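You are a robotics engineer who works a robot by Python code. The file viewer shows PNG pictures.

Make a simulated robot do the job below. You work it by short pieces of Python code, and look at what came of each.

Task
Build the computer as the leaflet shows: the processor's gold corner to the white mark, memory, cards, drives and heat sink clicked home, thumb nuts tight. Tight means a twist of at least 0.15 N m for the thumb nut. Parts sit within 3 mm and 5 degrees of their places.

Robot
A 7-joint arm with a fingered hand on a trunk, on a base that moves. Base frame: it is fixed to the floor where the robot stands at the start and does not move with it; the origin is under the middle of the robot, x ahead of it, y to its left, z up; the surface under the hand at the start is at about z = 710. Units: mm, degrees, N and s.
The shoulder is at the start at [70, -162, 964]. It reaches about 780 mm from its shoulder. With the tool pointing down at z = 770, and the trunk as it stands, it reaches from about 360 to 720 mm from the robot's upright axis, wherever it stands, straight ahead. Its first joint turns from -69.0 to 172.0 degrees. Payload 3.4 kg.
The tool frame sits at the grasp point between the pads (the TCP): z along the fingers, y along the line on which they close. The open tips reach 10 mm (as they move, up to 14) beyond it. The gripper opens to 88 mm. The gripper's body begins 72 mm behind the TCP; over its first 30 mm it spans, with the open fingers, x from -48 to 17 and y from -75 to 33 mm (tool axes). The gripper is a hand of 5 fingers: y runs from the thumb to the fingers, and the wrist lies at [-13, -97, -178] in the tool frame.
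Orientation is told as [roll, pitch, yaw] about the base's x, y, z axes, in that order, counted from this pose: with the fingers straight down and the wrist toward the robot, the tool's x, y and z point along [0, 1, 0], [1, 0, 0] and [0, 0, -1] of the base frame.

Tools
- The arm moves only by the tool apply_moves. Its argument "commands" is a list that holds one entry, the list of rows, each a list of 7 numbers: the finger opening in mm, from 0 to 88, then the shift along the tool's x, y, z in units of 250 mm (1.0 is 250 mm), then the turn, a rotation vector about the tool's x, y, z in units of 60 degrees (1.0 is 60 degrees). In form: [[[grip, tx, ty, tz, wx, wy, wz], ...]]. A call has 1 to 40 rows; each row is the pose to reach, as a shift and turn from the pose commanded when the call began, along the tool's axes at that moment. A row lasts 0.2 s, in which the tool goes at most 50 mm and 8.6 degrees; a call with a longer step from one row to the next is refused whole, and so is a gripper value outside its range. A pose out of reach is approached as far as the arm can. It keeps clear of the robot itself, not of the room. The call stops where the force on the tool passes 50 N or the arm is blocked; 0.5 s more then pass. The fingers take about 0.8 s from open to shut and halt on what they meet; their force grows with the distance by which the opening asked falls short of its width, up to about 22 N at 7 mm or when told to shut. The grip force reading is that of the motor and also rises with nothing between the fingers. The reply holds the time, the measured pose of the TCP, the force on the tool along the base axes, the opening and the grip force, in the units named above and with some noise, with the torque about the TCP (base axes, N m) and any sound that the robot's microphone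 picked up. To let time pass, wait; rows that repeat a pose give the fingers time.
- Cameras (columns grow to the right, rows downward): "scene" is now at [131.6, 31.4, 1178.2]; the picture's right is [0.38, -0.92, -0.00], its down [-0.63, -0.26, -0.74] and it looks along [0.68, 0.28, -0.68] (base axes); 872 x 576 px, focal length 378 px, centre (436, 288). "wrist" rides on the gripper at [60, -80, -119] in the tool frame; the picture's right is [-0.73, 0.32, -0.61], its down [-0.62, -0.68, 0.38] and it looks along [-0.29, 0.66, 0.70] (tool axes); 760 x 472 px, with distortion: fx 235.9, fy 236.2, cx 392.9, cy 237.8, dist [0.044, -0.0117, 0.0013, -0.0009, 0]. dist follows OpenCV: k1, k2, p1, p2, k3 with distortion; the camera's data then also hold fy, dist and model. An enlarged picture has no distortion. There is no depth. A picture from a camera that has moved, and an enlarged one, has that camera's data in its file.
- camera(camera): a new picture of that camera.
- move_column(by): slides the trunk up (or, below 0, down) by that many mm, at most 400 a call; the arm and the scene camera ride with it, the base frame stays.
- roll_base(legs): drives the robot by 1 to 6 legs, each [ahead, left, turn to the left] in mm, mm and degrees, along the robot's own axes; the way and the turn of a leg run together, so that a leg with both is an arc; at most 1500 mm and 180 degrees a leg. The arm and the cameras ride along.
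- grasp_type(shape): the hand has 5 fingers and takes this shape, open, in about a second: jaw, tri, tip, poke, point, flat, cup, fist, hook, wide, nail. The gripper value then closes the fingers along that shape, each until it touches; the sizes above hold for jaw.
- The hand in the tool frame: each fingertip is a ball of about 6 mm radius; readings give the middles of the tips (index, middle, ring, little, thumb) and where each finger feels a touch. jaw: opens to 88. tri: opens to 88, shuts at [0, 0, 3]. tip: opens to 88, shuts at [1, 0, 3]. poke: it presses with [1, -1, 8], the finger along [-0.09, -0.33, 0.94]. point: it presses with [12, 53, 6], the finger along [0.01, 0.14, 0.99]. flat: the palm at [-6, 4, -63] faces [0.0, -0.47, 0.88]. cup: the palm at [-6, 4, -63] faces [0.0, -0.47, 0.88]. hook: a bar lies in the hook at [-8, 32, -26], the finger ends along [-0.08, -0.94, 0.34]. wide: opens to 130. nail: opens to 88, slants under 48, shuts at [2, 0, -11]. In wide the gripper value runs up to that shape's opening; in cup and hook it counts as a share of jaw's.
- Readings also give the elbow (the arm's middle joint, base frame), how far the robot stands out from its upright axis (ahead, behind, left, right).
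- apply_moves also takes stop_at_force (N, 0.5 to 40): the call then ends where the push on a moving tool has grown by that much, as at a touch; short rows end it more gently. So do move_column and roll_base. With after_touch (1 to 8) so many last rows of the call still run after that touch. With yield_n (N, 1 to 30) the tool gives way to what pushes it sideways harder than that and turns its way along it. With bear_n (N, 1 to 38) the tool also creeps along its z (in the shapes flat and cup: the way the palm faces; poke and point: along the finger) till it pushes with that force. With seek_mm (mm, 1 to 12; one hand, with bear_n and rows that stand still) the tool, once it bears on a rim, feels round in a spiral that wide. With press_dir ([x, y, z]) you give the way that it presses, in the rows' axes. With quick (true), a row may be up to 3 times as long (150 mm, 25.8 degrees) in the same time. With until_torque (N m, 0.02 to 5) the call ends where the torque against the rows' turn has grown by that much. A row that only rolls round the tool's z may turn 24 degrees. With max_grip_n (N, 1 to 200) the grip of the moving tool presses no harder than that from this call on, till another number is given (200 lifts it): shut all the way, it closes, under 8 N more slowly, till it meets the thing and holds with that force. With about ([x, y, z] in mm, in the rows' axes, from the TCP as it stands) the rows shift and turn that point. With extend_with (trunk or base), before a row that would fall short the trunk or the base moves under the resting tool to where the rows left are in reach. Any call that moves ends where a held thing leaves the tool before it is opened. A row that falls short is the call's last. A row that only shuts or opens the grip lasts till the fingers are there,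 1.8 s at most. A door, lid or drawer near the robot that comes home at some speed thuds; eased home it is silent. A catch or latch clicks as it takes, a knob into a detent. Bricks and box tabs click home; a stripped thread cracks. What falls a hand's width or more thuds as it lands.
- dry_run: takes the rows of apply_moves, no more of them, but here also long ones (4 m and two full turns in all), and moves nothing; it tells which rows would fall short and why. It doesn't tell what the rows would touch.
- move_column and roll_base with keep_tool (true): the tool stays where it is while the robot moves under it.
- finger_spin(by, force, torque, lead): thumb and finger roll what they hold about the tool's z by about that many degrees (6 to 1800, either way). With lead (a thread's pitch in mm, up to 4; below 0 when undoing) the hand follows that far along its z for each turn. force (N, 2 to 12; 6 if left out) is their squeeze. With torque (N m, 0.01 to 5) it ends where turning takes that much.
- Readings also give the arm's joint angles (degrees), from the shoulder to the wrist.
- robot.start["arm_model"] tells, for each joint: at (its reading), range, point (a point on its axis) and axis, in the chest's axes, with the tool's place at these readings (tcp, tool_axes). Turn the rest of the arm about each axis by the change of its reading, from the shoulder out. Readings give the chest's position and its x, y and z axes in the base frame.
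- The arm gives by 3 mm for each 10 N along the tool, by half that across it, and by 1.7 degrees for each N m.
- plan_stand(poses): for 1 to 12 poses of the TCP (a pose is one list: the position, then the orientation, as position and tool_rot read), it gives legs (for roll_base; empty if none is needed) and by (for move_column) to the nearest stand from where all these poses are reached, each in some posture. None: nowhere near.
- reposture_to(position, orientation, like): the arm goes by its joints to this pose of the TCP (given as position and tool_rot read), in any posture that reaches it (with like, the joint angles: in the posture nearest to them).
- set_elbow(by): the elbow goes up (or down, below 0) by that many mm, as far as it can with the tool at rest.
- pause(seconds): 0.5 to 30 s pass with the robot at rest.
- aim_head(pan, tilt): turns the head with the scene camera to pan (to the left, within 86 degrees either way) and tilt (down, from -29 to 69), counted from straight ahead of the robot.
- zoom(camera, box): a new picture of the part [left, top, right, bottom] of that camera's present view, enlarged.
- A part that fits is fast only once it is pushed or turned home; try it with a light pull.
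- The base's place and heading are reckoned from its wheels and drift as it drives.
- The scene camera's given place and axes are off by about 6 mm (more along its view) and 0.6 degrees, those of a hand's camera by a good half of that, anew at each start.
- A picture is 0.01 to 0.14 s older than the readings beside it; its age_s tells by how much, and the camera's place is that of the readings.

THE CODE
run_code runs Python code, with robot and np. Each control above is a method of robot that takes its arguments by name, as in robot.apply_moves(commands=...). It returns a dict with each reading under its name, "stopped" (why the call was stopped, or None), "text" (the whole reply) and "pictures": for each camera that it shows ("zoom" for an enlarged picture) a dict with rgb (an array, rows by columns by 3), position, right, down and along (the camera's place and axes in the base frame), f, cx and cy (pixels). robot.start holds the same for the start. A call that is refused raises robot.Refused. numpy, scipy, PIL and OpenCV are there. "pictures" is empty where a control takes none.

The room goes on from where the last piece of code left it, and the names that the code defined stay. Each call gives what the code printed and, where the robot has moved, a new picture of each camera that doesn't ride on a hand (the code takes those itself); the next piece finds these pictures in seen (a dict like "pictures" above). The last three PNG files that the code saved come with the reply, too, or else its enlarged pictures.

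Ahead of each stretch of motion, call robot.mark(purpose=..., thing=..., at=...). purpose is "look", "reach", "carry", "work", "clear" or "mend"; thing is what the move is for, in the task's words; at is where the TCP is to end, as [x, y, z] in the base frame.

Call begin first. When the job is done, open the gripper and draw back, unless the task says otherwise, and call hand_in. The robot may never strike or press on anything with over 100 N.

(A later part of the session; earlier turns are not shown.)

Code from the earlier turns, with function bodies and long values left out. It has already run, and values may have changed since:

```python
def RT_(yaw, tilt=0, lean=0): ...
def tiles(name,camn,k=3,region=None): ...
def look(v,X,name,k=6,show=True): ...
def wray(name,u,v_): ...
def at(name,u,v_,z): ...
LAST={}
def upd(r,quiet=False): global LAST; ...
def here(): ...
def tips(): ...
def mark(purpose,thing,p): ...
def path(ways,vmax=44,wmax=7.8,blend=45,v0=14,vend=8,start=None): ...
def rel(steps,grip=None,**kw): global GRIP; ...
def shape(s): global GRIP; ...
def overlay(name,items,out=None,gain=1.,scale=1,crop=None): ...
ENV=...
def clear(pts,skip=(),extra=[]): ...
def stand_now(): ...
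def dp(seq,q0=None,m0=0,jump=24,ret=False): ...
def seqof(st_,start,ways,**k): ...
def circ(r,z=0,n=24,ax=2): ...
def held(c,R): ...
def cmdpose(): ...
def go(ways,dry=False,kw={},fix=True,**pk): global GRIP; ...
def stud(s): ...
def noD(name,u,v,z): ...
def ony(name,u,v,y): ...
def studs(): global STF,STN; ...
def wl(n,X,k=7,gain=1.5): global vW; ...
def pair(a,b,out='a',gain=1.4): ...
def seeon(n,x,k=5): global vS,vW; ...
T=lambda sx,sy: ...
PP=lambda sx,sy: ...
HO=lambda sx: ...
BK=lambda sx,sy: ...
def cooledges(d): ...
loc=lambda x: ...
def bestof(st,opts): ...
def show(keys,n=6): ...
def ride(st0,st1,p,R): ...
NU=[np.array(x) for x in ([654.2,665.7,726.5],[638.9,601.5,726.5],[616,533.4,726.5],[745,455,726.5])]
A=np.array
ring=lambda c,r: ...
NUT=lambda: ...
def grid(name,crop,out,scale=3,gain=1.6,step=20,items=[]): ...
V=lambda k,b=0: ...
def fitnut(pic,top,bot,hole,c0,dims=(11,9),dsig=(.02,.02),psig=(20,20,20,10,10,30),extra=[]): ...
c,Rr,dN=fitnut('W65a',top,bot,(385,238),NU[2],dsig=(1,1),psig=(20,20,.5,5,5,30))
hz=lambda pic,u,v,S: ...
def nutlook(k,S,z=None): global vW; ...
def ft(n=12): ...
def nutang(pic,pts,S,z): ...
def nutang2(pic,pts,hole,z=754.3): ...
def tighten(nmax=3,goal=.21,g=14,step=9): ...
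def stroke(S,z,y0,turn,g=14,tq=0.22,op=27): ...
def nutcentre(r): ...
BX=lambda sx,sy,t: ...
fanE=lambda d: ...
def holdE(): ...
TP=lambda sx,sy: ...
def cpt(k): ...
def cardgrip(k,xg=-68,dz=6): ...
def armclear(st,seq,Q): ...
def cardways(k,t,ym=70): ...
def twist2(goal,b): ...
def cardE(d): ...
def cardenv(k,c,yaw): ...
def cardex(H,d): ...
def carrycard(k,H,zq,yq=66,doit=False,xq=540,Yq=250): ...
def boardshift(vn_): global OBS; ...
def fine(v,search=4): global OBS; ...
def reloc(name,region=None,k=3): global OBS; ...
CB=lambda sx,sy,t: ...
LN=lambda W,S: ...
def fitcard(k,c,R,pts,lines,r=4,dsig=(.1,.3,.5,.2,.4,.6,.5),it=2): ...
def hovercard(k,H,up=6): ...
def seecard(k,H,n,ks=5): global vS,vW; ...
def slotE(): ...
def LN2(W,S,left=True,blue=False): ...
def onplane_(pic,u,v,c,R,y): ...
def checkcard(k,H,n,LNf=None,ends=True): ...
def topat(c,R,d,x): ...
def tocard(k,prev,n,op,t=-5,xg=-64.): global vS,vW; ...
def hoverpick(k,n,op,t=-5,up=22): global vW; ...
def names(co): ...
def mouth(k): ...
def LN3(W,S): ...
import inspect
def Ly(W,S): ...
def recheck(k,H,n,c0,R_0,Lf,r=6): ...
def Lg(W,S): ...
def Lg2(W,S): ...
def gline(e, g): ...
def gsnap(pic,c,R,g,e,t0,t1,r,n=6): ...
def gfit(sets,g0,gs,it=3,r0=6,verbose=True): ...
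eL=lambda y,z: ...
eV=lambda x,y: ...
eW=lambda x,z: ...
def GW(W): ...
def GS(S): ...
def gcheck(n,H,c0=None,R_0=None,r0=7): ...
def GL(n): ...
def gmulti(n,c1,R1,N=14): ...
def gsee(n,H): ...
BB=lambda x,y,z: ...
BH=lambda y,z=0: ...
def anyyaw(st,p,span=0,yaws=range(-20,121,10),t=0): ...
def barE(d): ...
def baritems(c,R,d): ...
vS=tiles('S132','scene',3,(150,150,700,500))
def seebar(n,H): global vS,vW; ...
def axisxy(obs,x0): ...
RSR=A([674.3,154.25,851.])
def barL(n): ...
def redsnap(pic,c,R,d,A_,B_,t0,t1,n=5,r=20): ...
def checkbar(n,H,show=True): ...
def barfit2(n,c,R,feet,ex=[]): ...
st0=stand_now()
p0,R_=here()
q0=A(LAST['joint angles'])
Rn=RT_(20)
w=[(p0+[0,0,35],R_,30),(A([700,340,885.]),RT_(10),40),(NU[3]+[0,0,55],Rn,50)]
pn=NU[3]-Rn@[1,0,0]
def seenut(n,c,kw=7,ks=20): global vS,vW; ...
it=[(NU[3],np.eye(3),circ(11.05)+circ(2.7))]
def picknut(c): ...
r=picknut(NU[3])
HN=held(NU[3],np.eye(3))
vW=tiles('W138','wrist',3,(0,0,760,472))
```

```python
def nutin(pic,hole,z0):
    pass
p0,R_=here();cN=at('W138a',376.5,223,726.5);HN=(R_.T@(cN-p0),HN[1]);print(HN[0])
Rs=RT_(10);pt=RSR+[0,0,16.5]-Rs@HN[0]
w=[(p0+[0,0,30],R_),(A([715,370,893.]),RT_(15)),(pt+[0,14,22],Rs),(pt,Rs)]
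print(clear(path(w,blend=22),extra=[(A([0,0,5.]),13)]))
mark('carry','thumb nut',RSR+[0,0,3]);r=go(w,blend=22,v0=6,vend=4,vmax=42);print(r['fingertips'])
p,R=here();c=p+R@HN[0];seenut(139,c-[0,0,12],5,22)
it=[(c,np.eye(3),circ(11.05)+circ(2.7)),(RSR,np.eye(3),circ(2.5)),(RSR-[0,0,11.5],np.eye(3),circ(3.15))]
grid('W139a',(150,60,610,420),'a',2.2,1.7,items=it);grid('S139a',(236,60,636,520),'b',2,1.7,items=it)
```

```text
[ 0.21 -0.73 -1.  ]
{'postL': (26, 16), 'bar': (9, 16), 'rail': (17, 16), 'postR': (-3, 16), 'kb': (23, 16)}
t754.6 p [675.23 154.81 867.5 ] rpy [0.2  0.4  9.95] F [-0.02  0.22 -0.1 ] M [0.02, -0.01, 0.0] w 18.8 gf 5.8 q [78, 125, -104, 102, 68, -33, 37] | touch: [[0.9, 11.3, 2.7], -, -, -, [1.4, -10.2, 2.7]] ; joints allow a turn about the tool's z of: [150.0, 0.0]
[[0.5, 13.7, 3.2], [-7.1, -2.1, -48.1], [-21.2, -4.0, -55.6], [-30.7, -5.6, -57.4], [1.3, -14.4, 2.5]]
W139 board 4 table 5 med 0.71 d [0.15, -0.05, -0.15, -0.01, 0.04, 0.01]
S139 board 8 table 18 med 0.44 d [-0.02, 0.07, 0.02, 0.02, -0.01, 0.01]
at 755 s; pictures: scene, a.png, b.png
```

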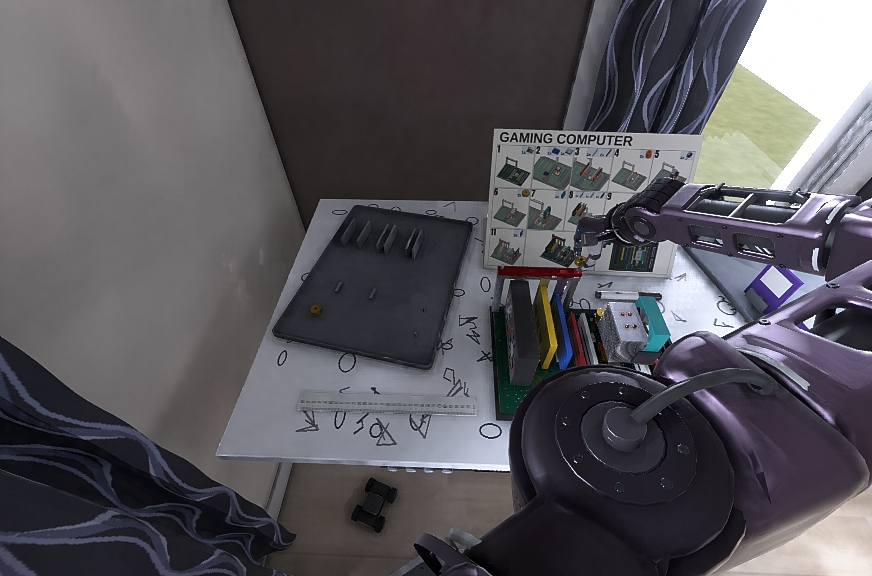

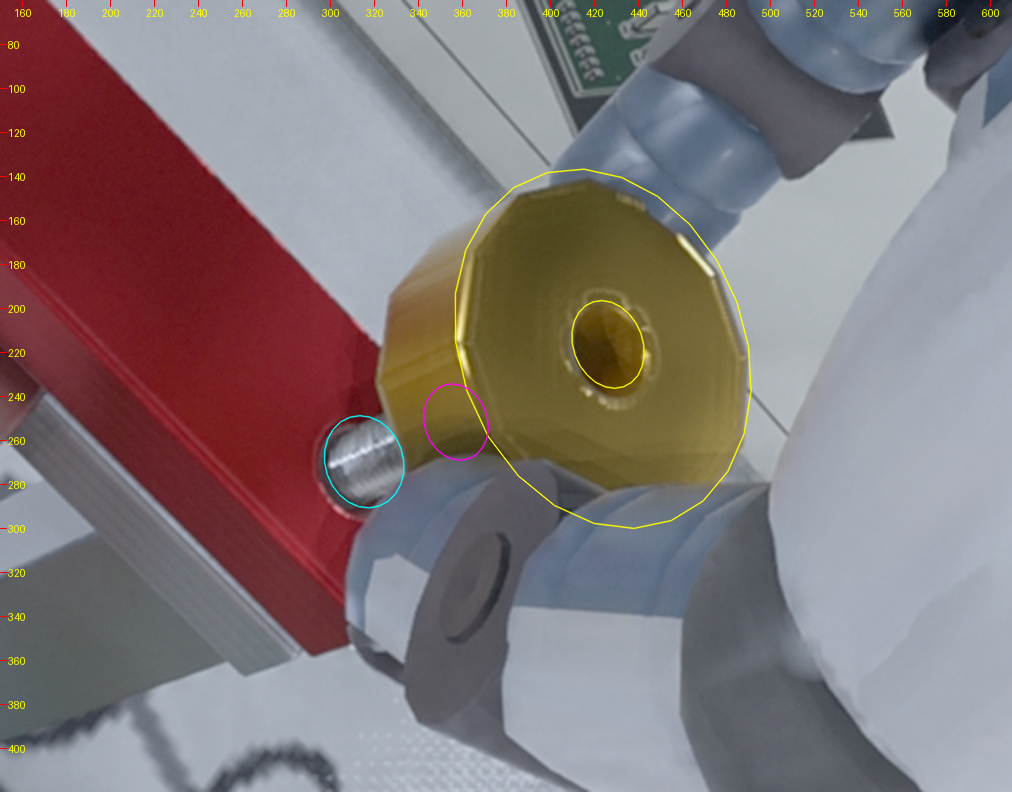

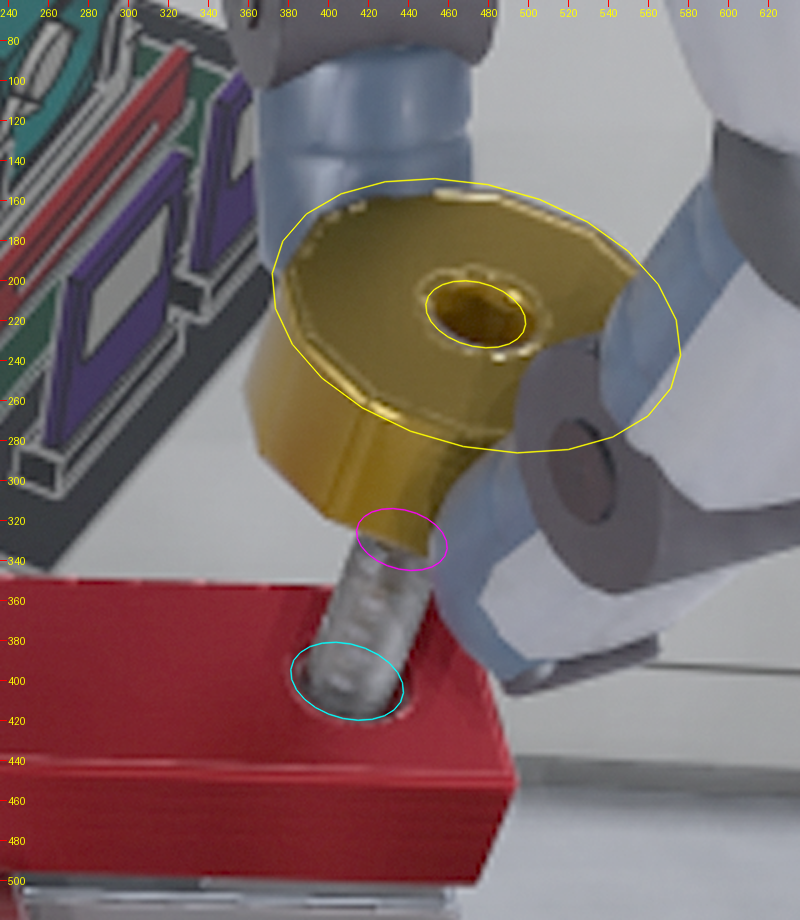

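```python
look(vW,c-[0,0,5],'W139b',9,False);grid('W139b',(170,50,560,400),'a',2.6,1.9);grid('S139a',(330,130,600,440),'b',3.2,1.8)
```

```text
at 755 s; pictures: a.png, b.png
```

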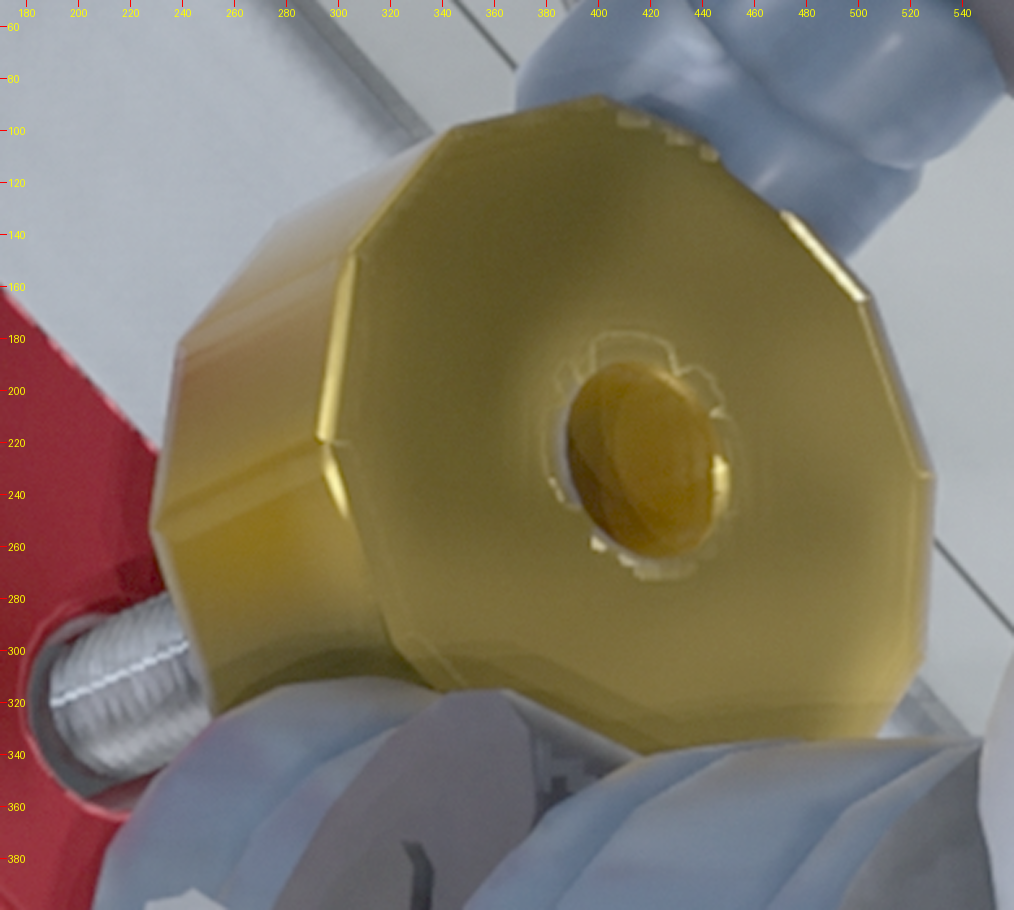

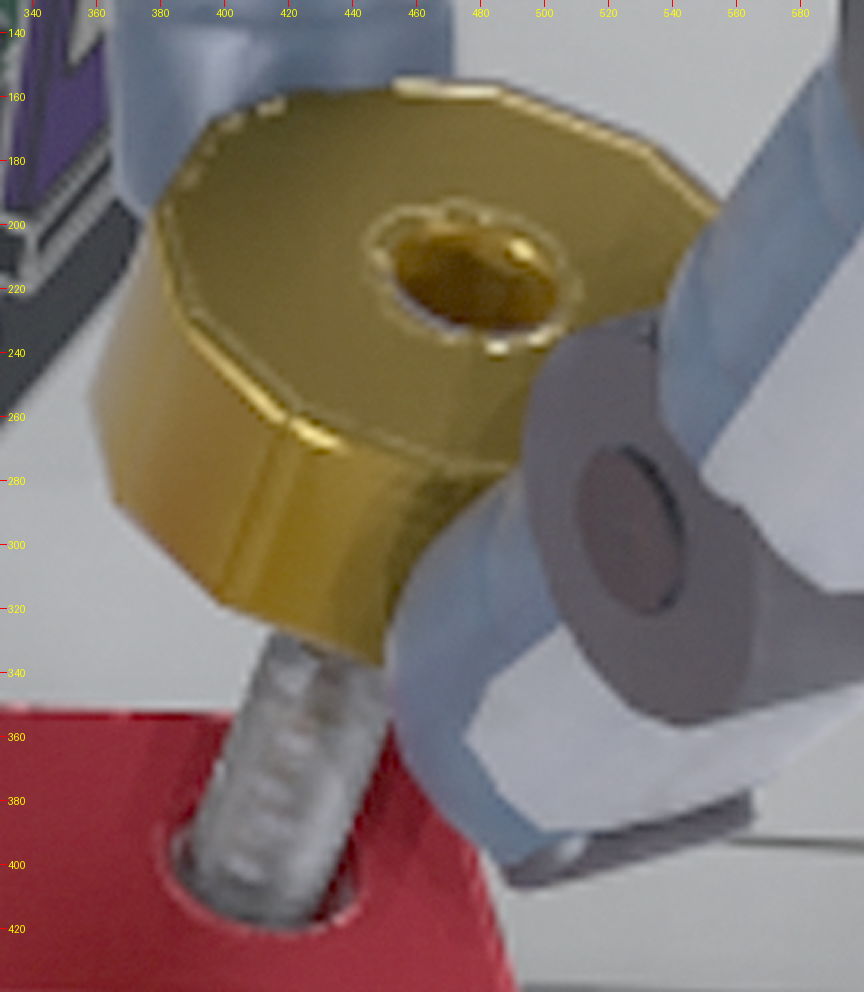

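```python
ex=[('S139a',u,v,V(k)) for k,(u,v) in {1:(418,261),2:(386,231),3:(377,196),4:(395,168),6:(487,155),7:(532,174)}.items()]+[('S139a',u,v,V(k,1)) for k,(u,v) in {1:(399,319),2:(365,286),3:(357,252)}.items()]+[('S139a',477.5,216,[0,0,0])]
cn,Rn_,dn=fitnut('W139b',{0:(320,296),1:(293,219),2:(303,147),3:(343,98),4:(401,86),6:(505,163),7:(530,234),8:(526,304)},{1:(227,252),2:(238,182),3:(277,134)},(416.5,226.5),c,dims=dN,extra=ex)
cw,Rw_,_=fitnut('W139b',{0:(320,296),1:(293,219),2:(303,147),3:(343,98),4:(401,86),6:(505,163),7:(530,234),8:(526,304)},{1:(227,252),2:(238,182),3:(277,134)},(416.5,226.5),c,dims=dN)
print('axis',Rn_[:,2],Rw_[:,2],'bottom-stud',cn+Rn_@[0,0,-12]-RSR,cw+Rw_@[0,0,-12]-RSR)
for p_,u,v in (('W139b',216,318),('W139b',240,303),('S139a',412,403),('S139a',434,340)):
    C,d=wray(p_,u,v);n=np.cross([0,0,1.],d);n/=np.linalg.norm(n);print(p_,(RSR-C)@n,n)
print(at('W139b',213,322,839.5),at('S139a',411,401,839.5),here()[0],cmdpose())
```

```text
c [673.88 154.73 869.02] rot [-0.01, 1.6, -2.08] dims [11.05  8.87] sd [0.34, 0.16, 0.45, 0.56, 0.61, 0.37, 0.02, 0.02] res [0.5 0.5 0.5 0.2 0.7 0.6 0.3 0.2 0.2 0.5 0.1 0.5 0.2 0.4 0.3 0.2 0.2 1.  0.5 0.8 0.7 0.5]
c [674.32 154.53 868.38] rot [-0.16, 1.47, -2.14] dims [11.05  8.87] sd [0.54, 0.25, 0.75, 0.61, 0.67, 0.39, 0.02, 0.02] res [0.5 0.4 0.4 0.1 0.7 0.5 0.1 0.2 0.2 0.3 0.2 0.3]
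axis [ 0.03 -0.    1.  ] [0.03 0.   1.  ] bottom-stud [-0.76  0.48  6.02] [-0.29  0.26  5.39]
W139b 0.024808484635055195 [ 0.44  0.9  -0.  ]
W139b -0.3226710125703418 [ 0.44  0.9  -0.  ]
S139a 0.3450903572605629 [ 0.42  0.91 -0.  ]
S139a 0.10353848615828443 [ 0.42  0.91 -0.  ]
[673.62 154.33 839.5 ] [674.24 154.1  839.5 ] [675.2  154.77 867.5 ] [675.09 154.3  867.34]
at 755 s; pictures: scene
```

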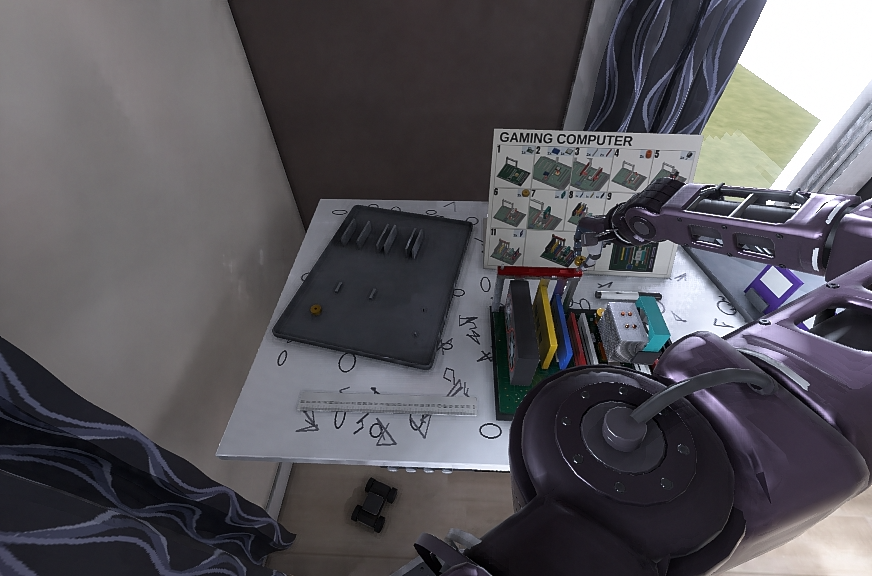

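```python
HN=held((cn+cw)/2,Rn_);z0=here()[0][2]
r=rel([[0.3,-0.3,-1.2*i,0,-1.4,0] for i in range(0,17)],stop_at_force=2.5)
p,R=here();c=p+R@HN[0];print('nut top',c,'dz',p[2]-z0)
seenut(140,c-[0,0,5],7,22);it=[(A([RSR[0],RSR[1],c[2]]),np.eye(3),circ(11.05)+circ(2.7))]
grid('W140a',(150,60,610,420),'a',2.2,1.7,items=it);grid('S140a',(236,100,636,480),'b',2,1.7,items=it)
```

```text
t758.2 p [675.25 154.32 852.8 ] rpy [ 0.   -1.    9.94] F [-0.65  0.56  1.8 ] M [-0.01, 0.01, 0.03] w 19.5 gf 5.6 q [80, 124, -108, 102, 63, -30, 41] | touch: [[1.3, 9.6, 3.0], -, -, -, [0.0, -10.2, 1.9]] ; joints allow a turn about the tool's z of: [160.0, 0.0] ; stopped in row 15: the force on the tool changed by as much as was asked; the commanded pose now lies on the row's line, as far along as the tool got
nut top [674.12 154.19 853.97] dz -14.700000000000045
W140 board 2 table 4 med 0.59 d [-0.01, -0.2, 0.33, 0.05, 0.01, -0.01]
S140 board 8 table 18 med 0.43 d [-0.03, 0.08, -0.0, 0.01, -0.01, 0.01]
at 758 s; pictures: scene, a.png, b.png
```

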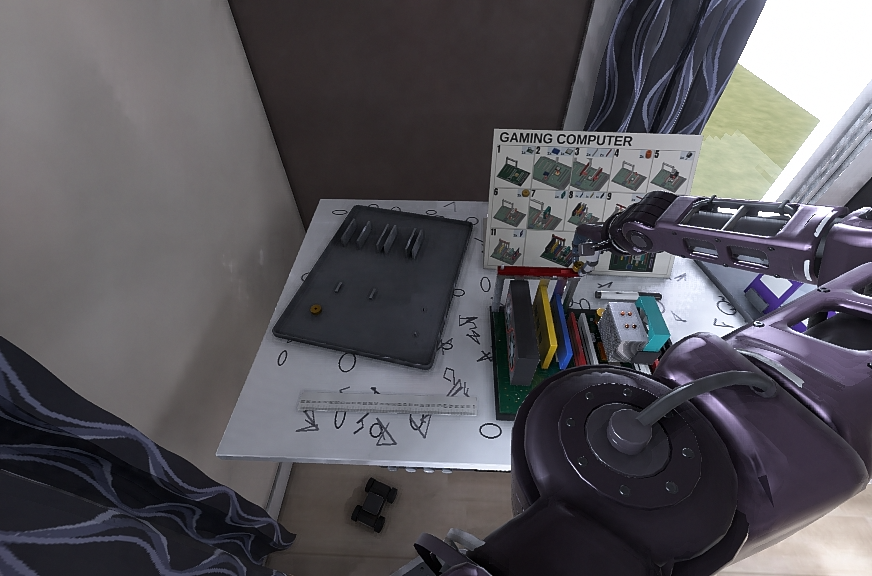

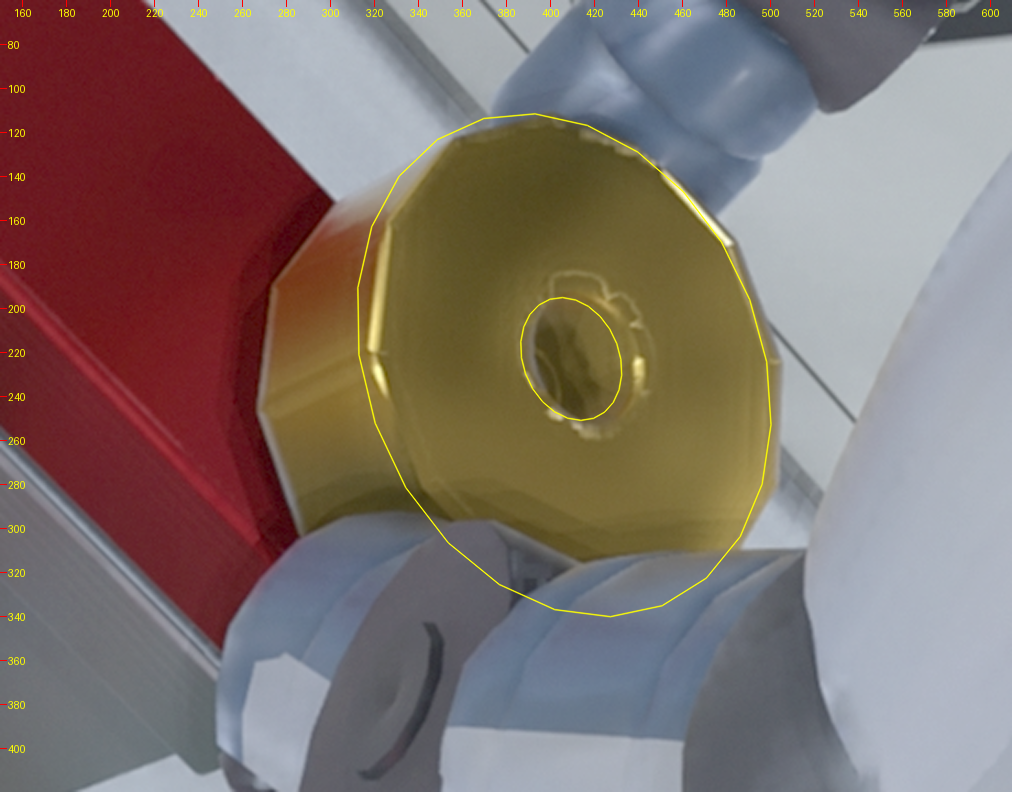

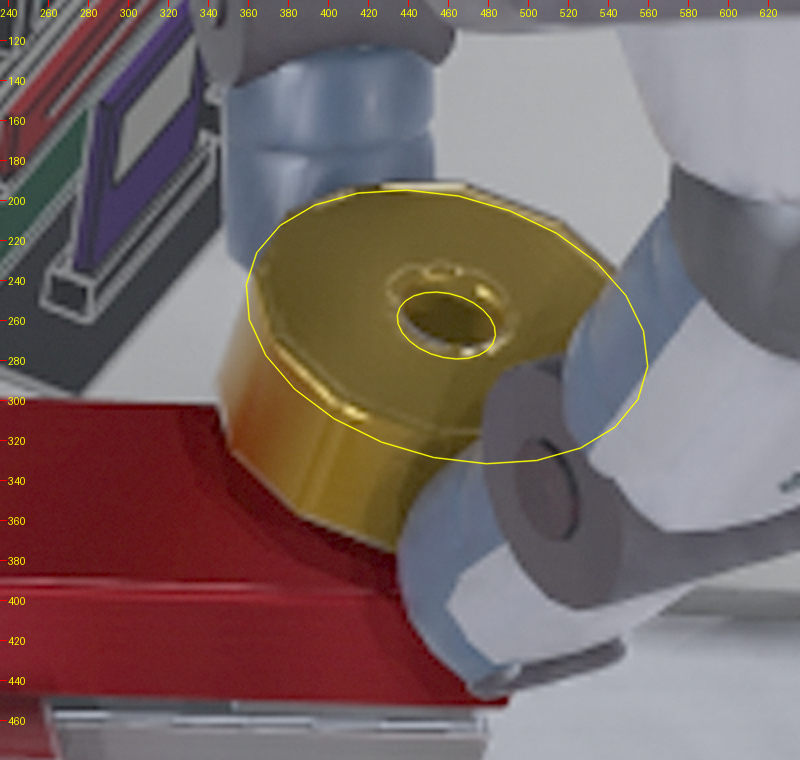

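```python
mark('work','thumb nut',here()[0]-[0,0,3])
r=upd(robot.finger_spin(by=1800,force=6,torque=0.07,lead=0.85));print(r['text'].split('head pan')[1]);print(r['fingertips'])
```

```text
t817.5 p [675.66 153.74 851.1 ] rpy [-0.   -1.    9.95] F [0.22 0.88 0.2 ] M [0.03, 0.05, 0.01] w 26.3 gf 0.1 q [80, 124, -109, 102, 63, -30, 41] | fingers rolled: 1265.0 ; strokes: 30
, tilt: [-52.0, 48.1]
fingers rolled: 1265.0
strokes: 30
[[-0.5, 19.1, 4.0], [-7.5, -1.9, -42.1], [-21.4, -5.4, -49.4], [-31.3, -5.6, -54.2], [0.7, -19.9, 1.6]]
at 818 s; pictures: scene
```

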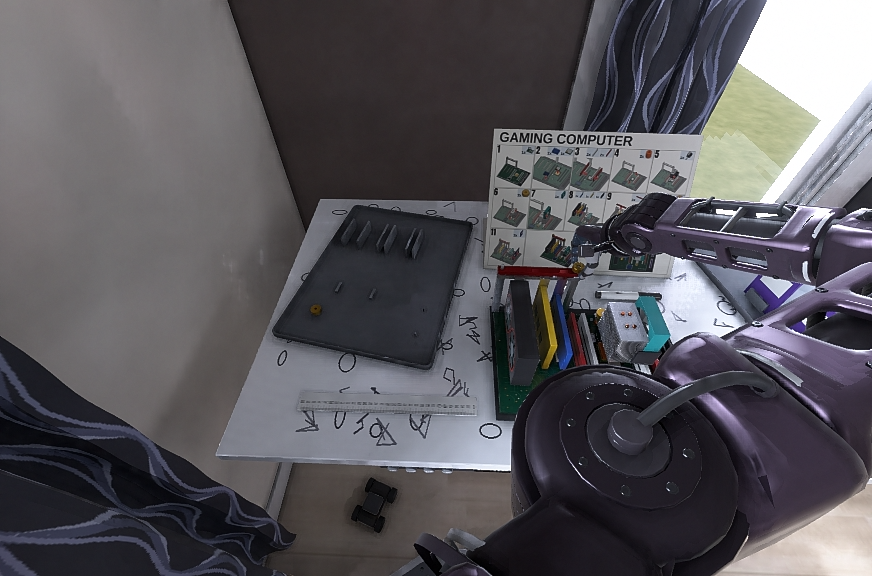

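```python
seenut(141,RSR-[0,0,3],7,22);it=[(A([RSR[0],RSR[1],851.5]),np.eye(3),circ(11.05)+circ(2.7))]
grid('W141a',(150,60,610,420),'a',2.2,1.7,items=it);grid('S141a',(236,100,636,480),'b',2,1.7,items=it)
```

```text
W141 board 2 table 4 med 0.62 d [-0.23, -0.23, 0.07, 0.04, -0.03, 0.03]
S141 board 8 table 18 med 0.43 d [-0.03, 0.08, -0.01, 0.01, -0.01, 0.02]
at 818 s; pictures: a.png, b.png
```

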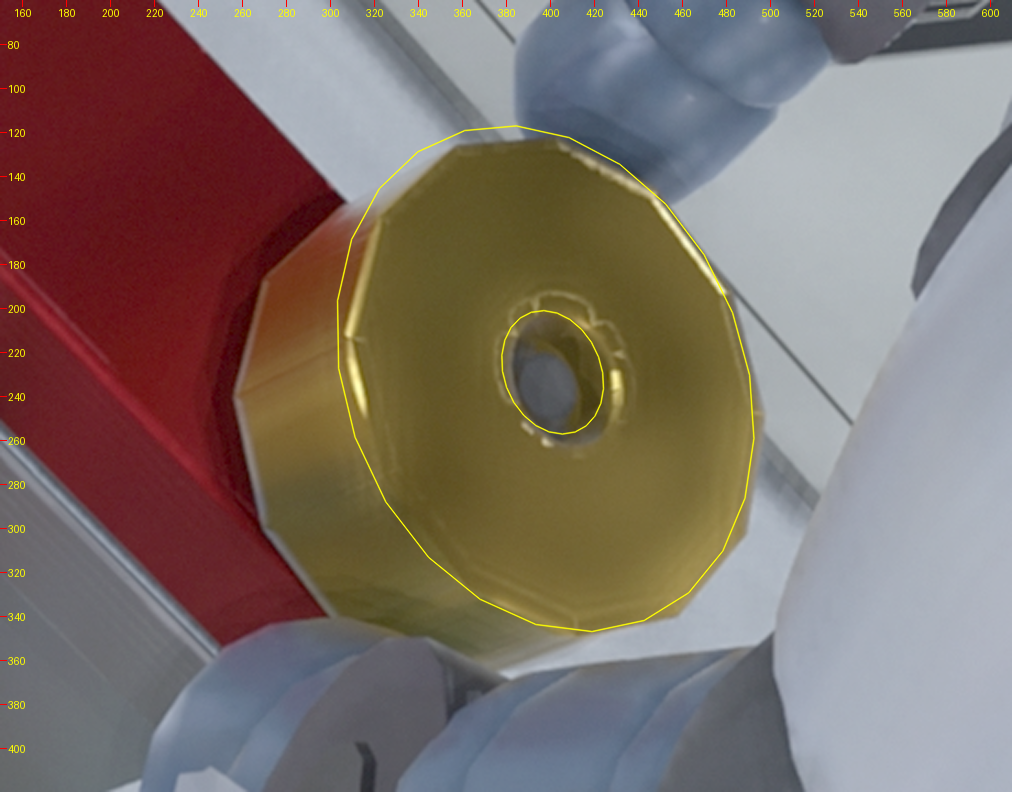

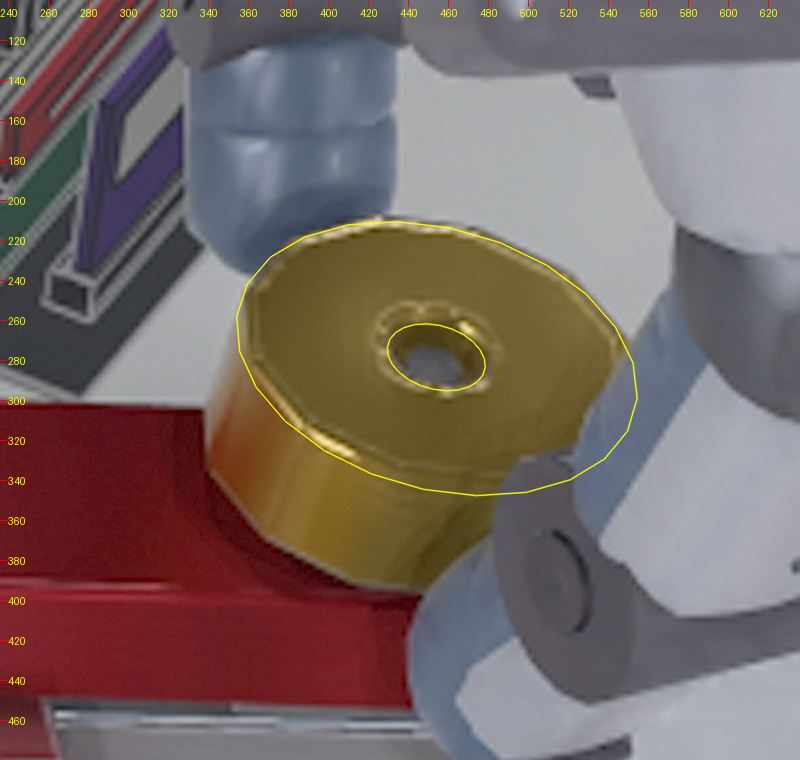

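```python
r=upd(robot.finger_spin(by=900,force=6,torque=0.07,lead=0.85));print(r['text'].split('head pan')[1]);print(r['fingertips'])
seenut(142,RSR-[0,0,3],9,22);grid('W142a',(170,50,590,420),'a',2.4,1.9)
```

```text
t838.4 p [675.32 153.46 850.6 ] rpy [-0.2  -1.    8.85] F [-0.04 -0.41 -0.2 ] M [0.02, -0.01, 0.03] w 37.6 gf 0.1 q [80, 124, -108, 102, 60, -30, 45] | fingers rolled: 149.0 ; strokes: 4 ; stopped: the twist at the wrist rose to the torque asked for
, tilt: [-52.0, 48.1]
fingers rolled: 149.0
strokes: 4
stopped: the twist at the wrist rose to the torque asked for
[[0.0, 24.3, 2.0], [-7.1, -2.7, -40.4], [-21.1, -5.5, -47.3], [-29.7, -6.5, -51.9], [1.2, -25.8, 1.6]]
W142 board 2 table 5 med 0.79 d [-0.05, 0.01, 0.4, -0.01, 0.02, -0.01]
S142 board 8 table 18 med 0.43 d [-0.02, 0.07, -0.0, 0.01, -0.01, 0.01]
at 838 s; pictures: scene, a.png
```

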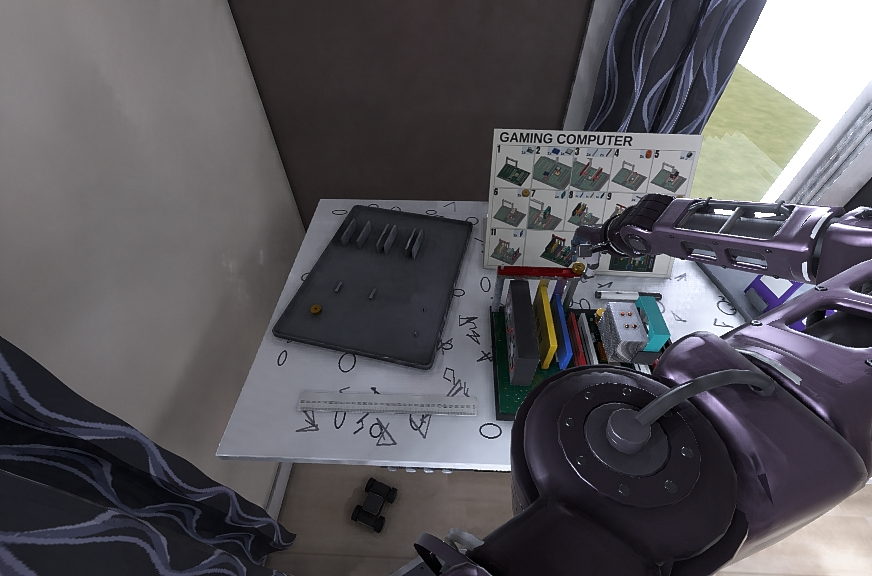

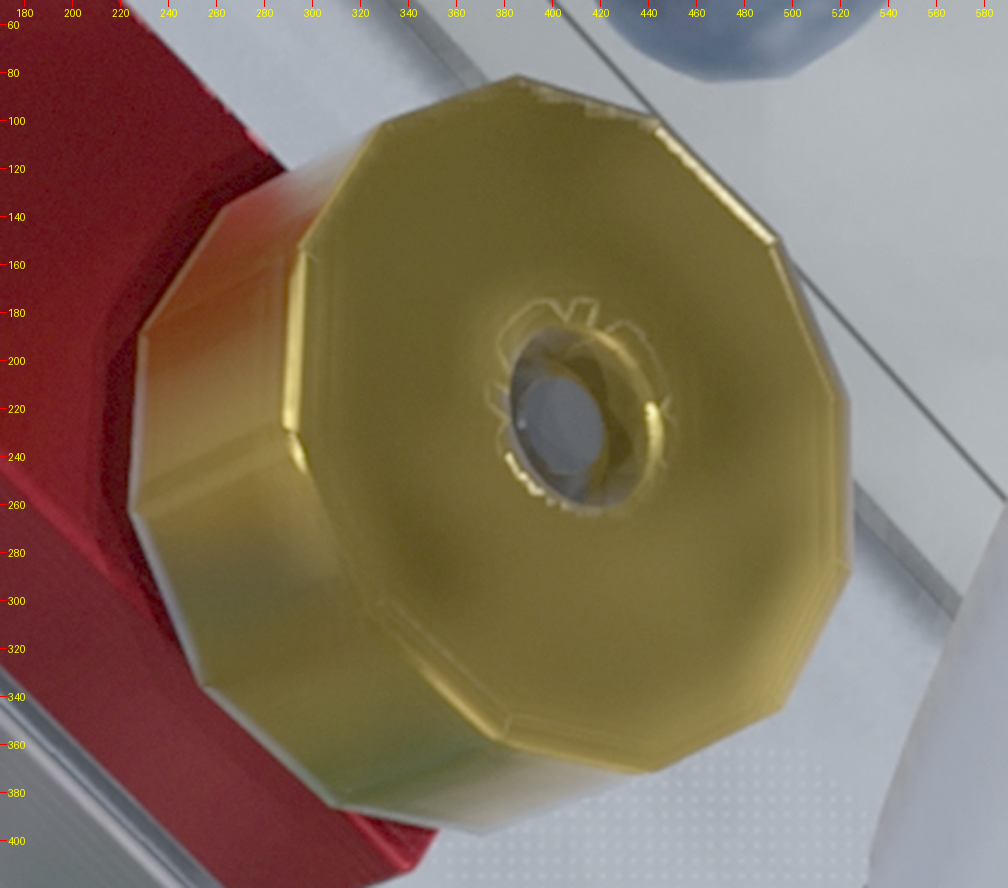

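```python
a0=nutang2('W142a',[(328,101),(385,81),(443,98),(494,149),(524,217),(524,287),(495,345),(441,372)],(413,223.5),851.5);print(a0)
print(at('W142a',413,223.5,851.5),here()[0])
r=upd(robot.finger_spin(by=120,force=10,torque=0.21,lead=0.8));print(r['text'].split('head pan')[1]);print(r['fingertips'])
seenut(143,RSR-[0,0,3],9,22);grid('W143a',(170,50,590,420),'a',2.4,1.9)
```

```text
(np.float64(-12.5), array([18.2, 17.2, 18.2, 17.5, 17.4, 17.9, 17.3, 16.6]))
[674.75 153.89 851.5 ] [675.37 153.46 850.6 ]
t882.1 p [689.96 137.77 848.2 ] rpy [-1.6  -1.   29.55] F [ 0.15 -0.16  0.7 ] M [-0.01, -0.02, 0.0] w 38.9 gf 0.0 q [77, 122, -108, 89, 111, -24, -21] | fingers rolled: 65.0 ; strokes: 2 ; stopped: it turns too hard, or the strokes slip, at about 0.13 N m
, tilt: [-52.0, 48.1]
fingers rolled: 65.0
strokes: 2
stopped: it turns too hard, or the strokes slip, at about 0.13 N m
[[-0.1, 26.2, 3.0], [-7.5, -3.4, -40.2], [-20.5, -5.8, -46.7], [-29.7, -6.5, -51.9], [0.0, -26.2, 3.2]]
W143 board 4 table 1 med 0.35 d [0.14, 0.24, -0.14, -0.02, 0.01, -0.08]
S143 board 9 table 17 med 0.38 d [-0.02, 0.07, 0.01, 0.01, 0.0, 0.03]
at 882 s; pictures: scene, a.png
```

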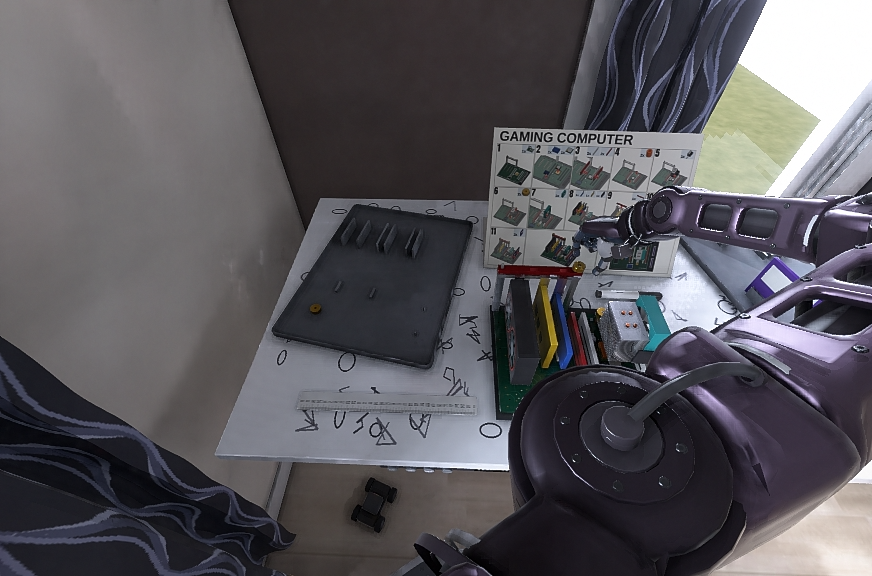

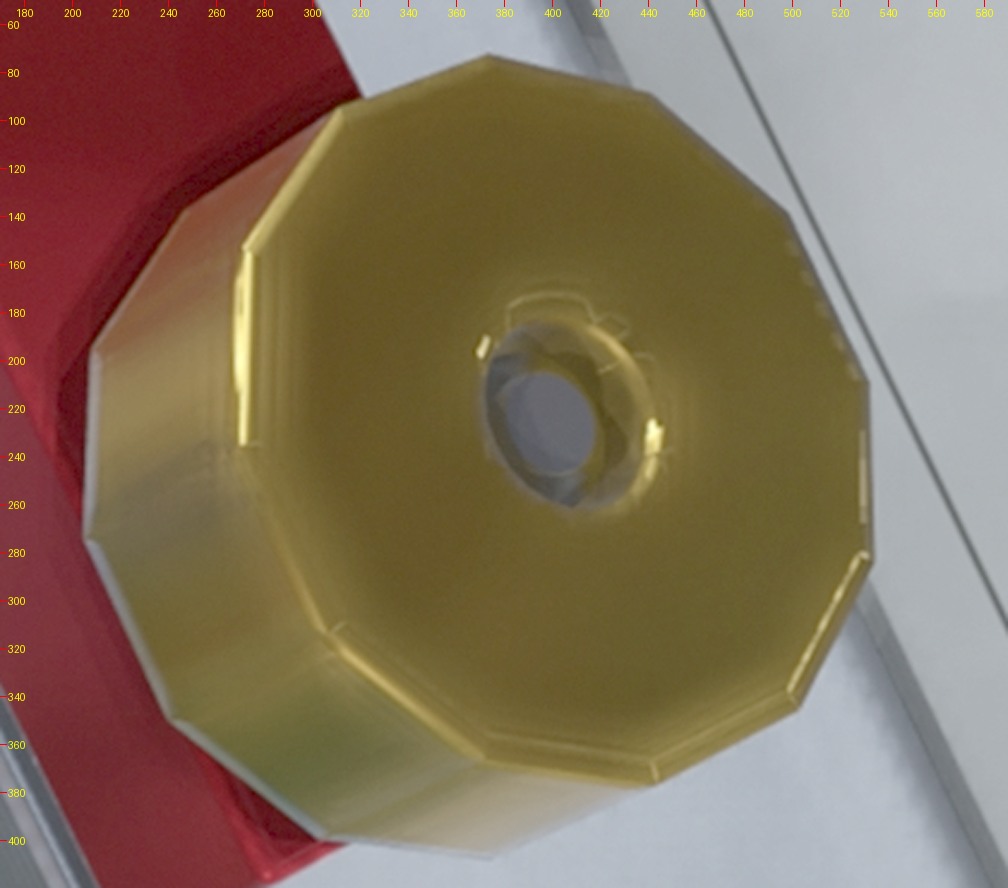

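```python
a1=nutang2('W143a',[(311,94),(373,72),(442,89),(499,139),(532,209),(533.5,283),(503,346),(444,377)],(406,222.5),851.5);print(a0,a1,at('W143a',406,222.5,851.5))
print(LAST['text'] if 'text' in LAST else LAST)
print(tips()-RSR)
look(vS,RSR-[0,0,3],'S143a',14,False);grid('S143a',(136,60,736,520),'b',1.6,1.7,items=[(A([RSR[0],RSR[1],851.5]),np.eye(3),circ(11.05)+circ(2.7))])
```

```text
(np.float64(-12.5), array([18.2, 17.2, 18.2, 17.5, 17.4, 17.9, 17.3, 16.6])) (np.float64(12.9), array([11.7, 12.1, 12. , 12.5, 13.2, 13.9, 13.8, 13.8])) [674.41 154.21 851.5 ]
time_s: 882.1
position: [592.9, 370.7, 848.2]
tool_rot: [-1.6, -1.0, 49.7]
wrist_force: [0.2, -0.1, 0.7]
wrist_torque: [0.0, -0.02, 0.0]
width: 38.9
finger_force: 0.0
shape: tip
fingertips: [[-0.1, 26.2, 3.0], [-7.5, -3.4, -40.2], [-20.5, -5.8, -46.7], [-29.7, -6.5, -51.9], [0.0, -26.2, 3.2]]
joint angles: [77.3, 121.6, -108.4, 89.0, 111.2, -23.9, -21.3]
elbow: [334.2, 164.9, 1148.1]
trunk travel left (down, up): [-614.0, 326.0]
robot x, y, heading: [-73.2, 346.2, 75.0]
stands out: [261.0, 261.0, 261.0, 688.0]
chest position: [-67.9, 346.1, 1128.7]
chest axes: [[0.2607, 0.9654, 0.0007], [-0.9654, 0.2606, 0.0028], [0.0025, -0.0014, 1.0]]
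head pan, tilt: [-52.0, 48.1]
fingers rolled: 65.0
strokes: 2
stopped: it turns too hard, or the strokes slip, at about 0.13 N m
[[ 38.55  -3.78  -5.34]
 [ 15.2  -24.14  37.53]
 [ 19.33 -36.53  44.35]
 [ 23.1  -44.79  49.79]
 [ -7.07 -29.54  -6.46]]
at 882 s; pictures: b.png
```

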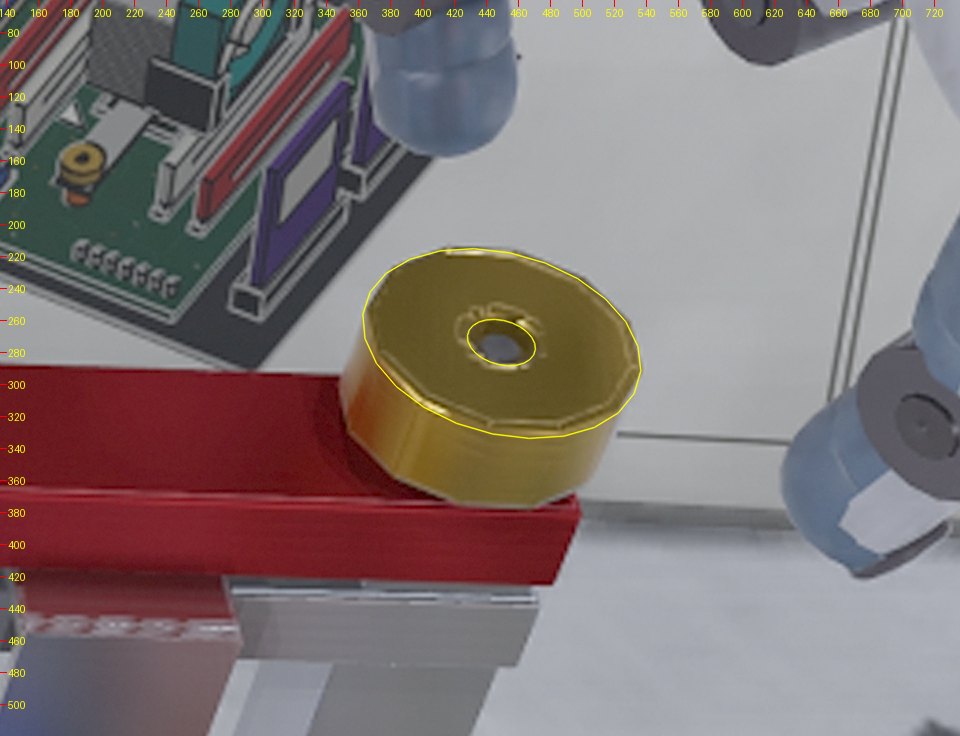

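```python
NR_=A([674.45,154.15,851.6]);p0,R_=here()
Rt=RT_(-4);st0=stand_now()
print(dp(seqof(st0,(p0,R_),[(p0+[0,0,22],R_),(NR_+[0,0,22],Rt),(NR_,Rt),(NR_,RT_(-45))]),A(LAST['joint angles']),ret=True))
mark('mend','thumb nut',NR_)
shape('tri')
r=go([(p0+[-3,3,20],RT_(22),60),(NR_+[0,0,22],Rt,42),(NR_+[0,0,12],Rt,36)],blend=8,v0=8,vend=5,vmax=18);print(r['fingertips'])
seenut(144,NR_,7,14);it=[(NR_,np.eye(3),circ(11.05)+circ(2.7))];grid('W144a',(150,60,610,420),'a',2.2,1.7,items=it)
```

```text
(np.float64(22.92091132159449), array([[  66.92,  119.63, -106.83,   88.46,  126.9 ,  -17.73,  -31.81],
       [  73.14,  123.34, -103.57,   92.62,  103.42,  -24.35,   -8.47],
       [  60.13,  122.67,  -99.78,   96.85,   91.62,  -16.74,   15.39],
       [  69.19,  123.99, -101.34,  100.62,   71.57,  -26.06,   36.97],
       [  63.05,  123.37,  -98.71,  103.9 ,   60.2 ,  -27.78,   57.56],
       [  64.53,  122.83,  -98.68,  106.53,   53.56,  -34.62,   69.9 ],
       [  66.23,  120.39, -102.2 ,  106.36,   47.06,  -37.67,   80.24],
       [  58.07,  118.54,  -97.81,  107.35,   44.81,  -40.74,   92.99],
       [  48.62,  116.89,  -92.05,  107.84,   44.89,  -43.58,  103.99],
       [  37.85,  115.66,  -84.92,  107.81,   46.93,  -45.86,  113.54],
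       [  36.5 ,  114.26,  -82.26,  107.26,   50.38,  -51.33,  117.49],
       [  34.62,  112.8 ,  -79.22,  106.21,   54.08,  -56.33,  121.38]]))
t883.0 p [689.82 137.4  848.2 ] rpy [-1.5  -1.1  29.45] F [-0.3  -0.53 -0.3 ] M [-0.02, 0.02, 0.0] w 80.5 gf 0.0 q [77, 122, -108, 89, 111, -24, -21] | 
[[7.3, 48.2, 2.9], [-7.6, 45.7, 4.4], [-20.5, -5.8, -46.7], [-29.7, -6.5, -51.9], [0.3, -49.6, 0.2]]
t884.7 p [673.4  154.19 866.  ] rpy [ 0.1   0.   -3.75] F [ 0.19 -0.92  0.1 ] M [0.01, 0.04, 0.01] w 36.2 gf 0.0 q [62, 122, -98, 106, 52, -33, 72] | joints allow a turn about the tool's z of: [140.0, -20.0]
[[6.8, 23.6, 3.4], [-6.9, 22.5, 3.3], [-20.5, -5.8, -46.7], [-29.7, -6.5, -51.9], [0.0, -25.1, 3.5]]
W144 board 2 table 6 med 0.87 d [0.21, 0.2, -0.41, -0.06, 0.05, 0.01]
S144 board 8 table 16 med 0.37 d [-0.01, 0.05, 0.03, 0.01, -0.0, 0.03]
at 885 s; pictures: scene, a.png
```

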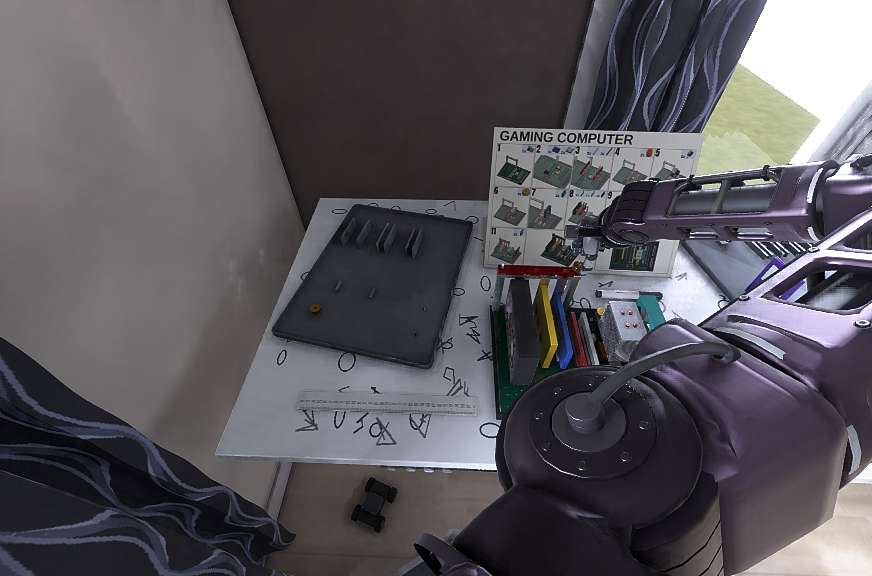

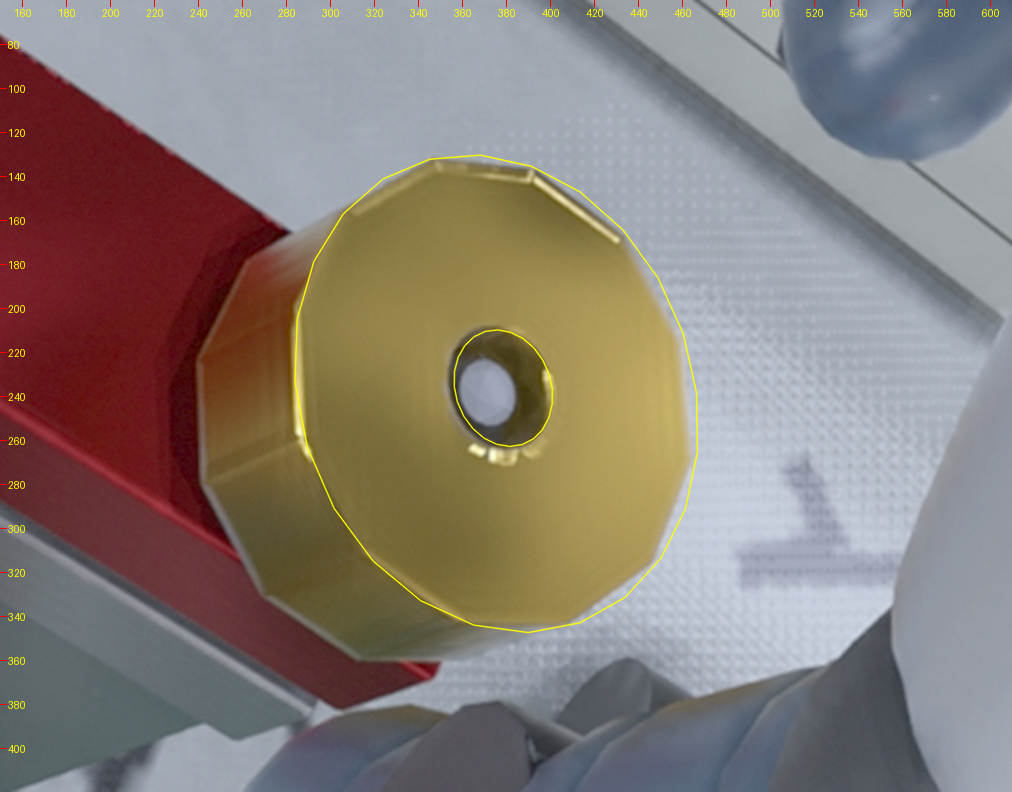

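```python
p,R=here();e=NR_+[0,0,-.3]-p;print(e)
mark('work','thumb nut',NR_)
r=rel([[e[0],e[1],e[2]*f] for f in (.35,.7,.9,1)],grip=[34,32,30,30],stop_at_force=4)
r=rel([[0,0,0]]*2,grip=0,max_grip_n=6);print(r['fingertips'],nutcentre(r),here()[0]-NR_)
```

```text
[  1.12   0.01 -14.7 ]
t885.8 p [674.67 153.44 849.4 ] rpy [ 0.2   0.1  -3.56] F [-1.44 -0.43 -0.2 ] M [-0.0, -0.01, -0.01] w 29.8 gf 0.1 q [63, 121, -101, 105, 49, -32, 75] | joints allow a turn about the tool's z of: [140.0, -20.0]
t887.1 p [674.48 153.5  849.3 ] rpy [ 0.1   0.2  -3.56] F [ 0.53 -0.3  -0.2 ] M [0.0, 0.0, 0.03] w 15.2 gf 4.6 q [63, 121, -101, 105, 49, -32, 75] | mean force: [0.47, 0.51, 0.09] ; touch: [[4.5, 8.7, 4.1], [-5.4, 10.7, 3.3], -, -, [-0.2, -9.7, 2.1]] ; joints allow a turn about the tool's z of: [140.0, -20.0]
[[7.9, 12.5, 3.5], [-6.5, 13.9, 2.0], [-21.3, -6.8, -50.5], [-30.0, -6.5, -53.8], [0.2, -15.0, 2.2]] [-2.3  0.6] [ 0.03 -0.65 -2.3 ]
at 887 s; pictures: scene
```

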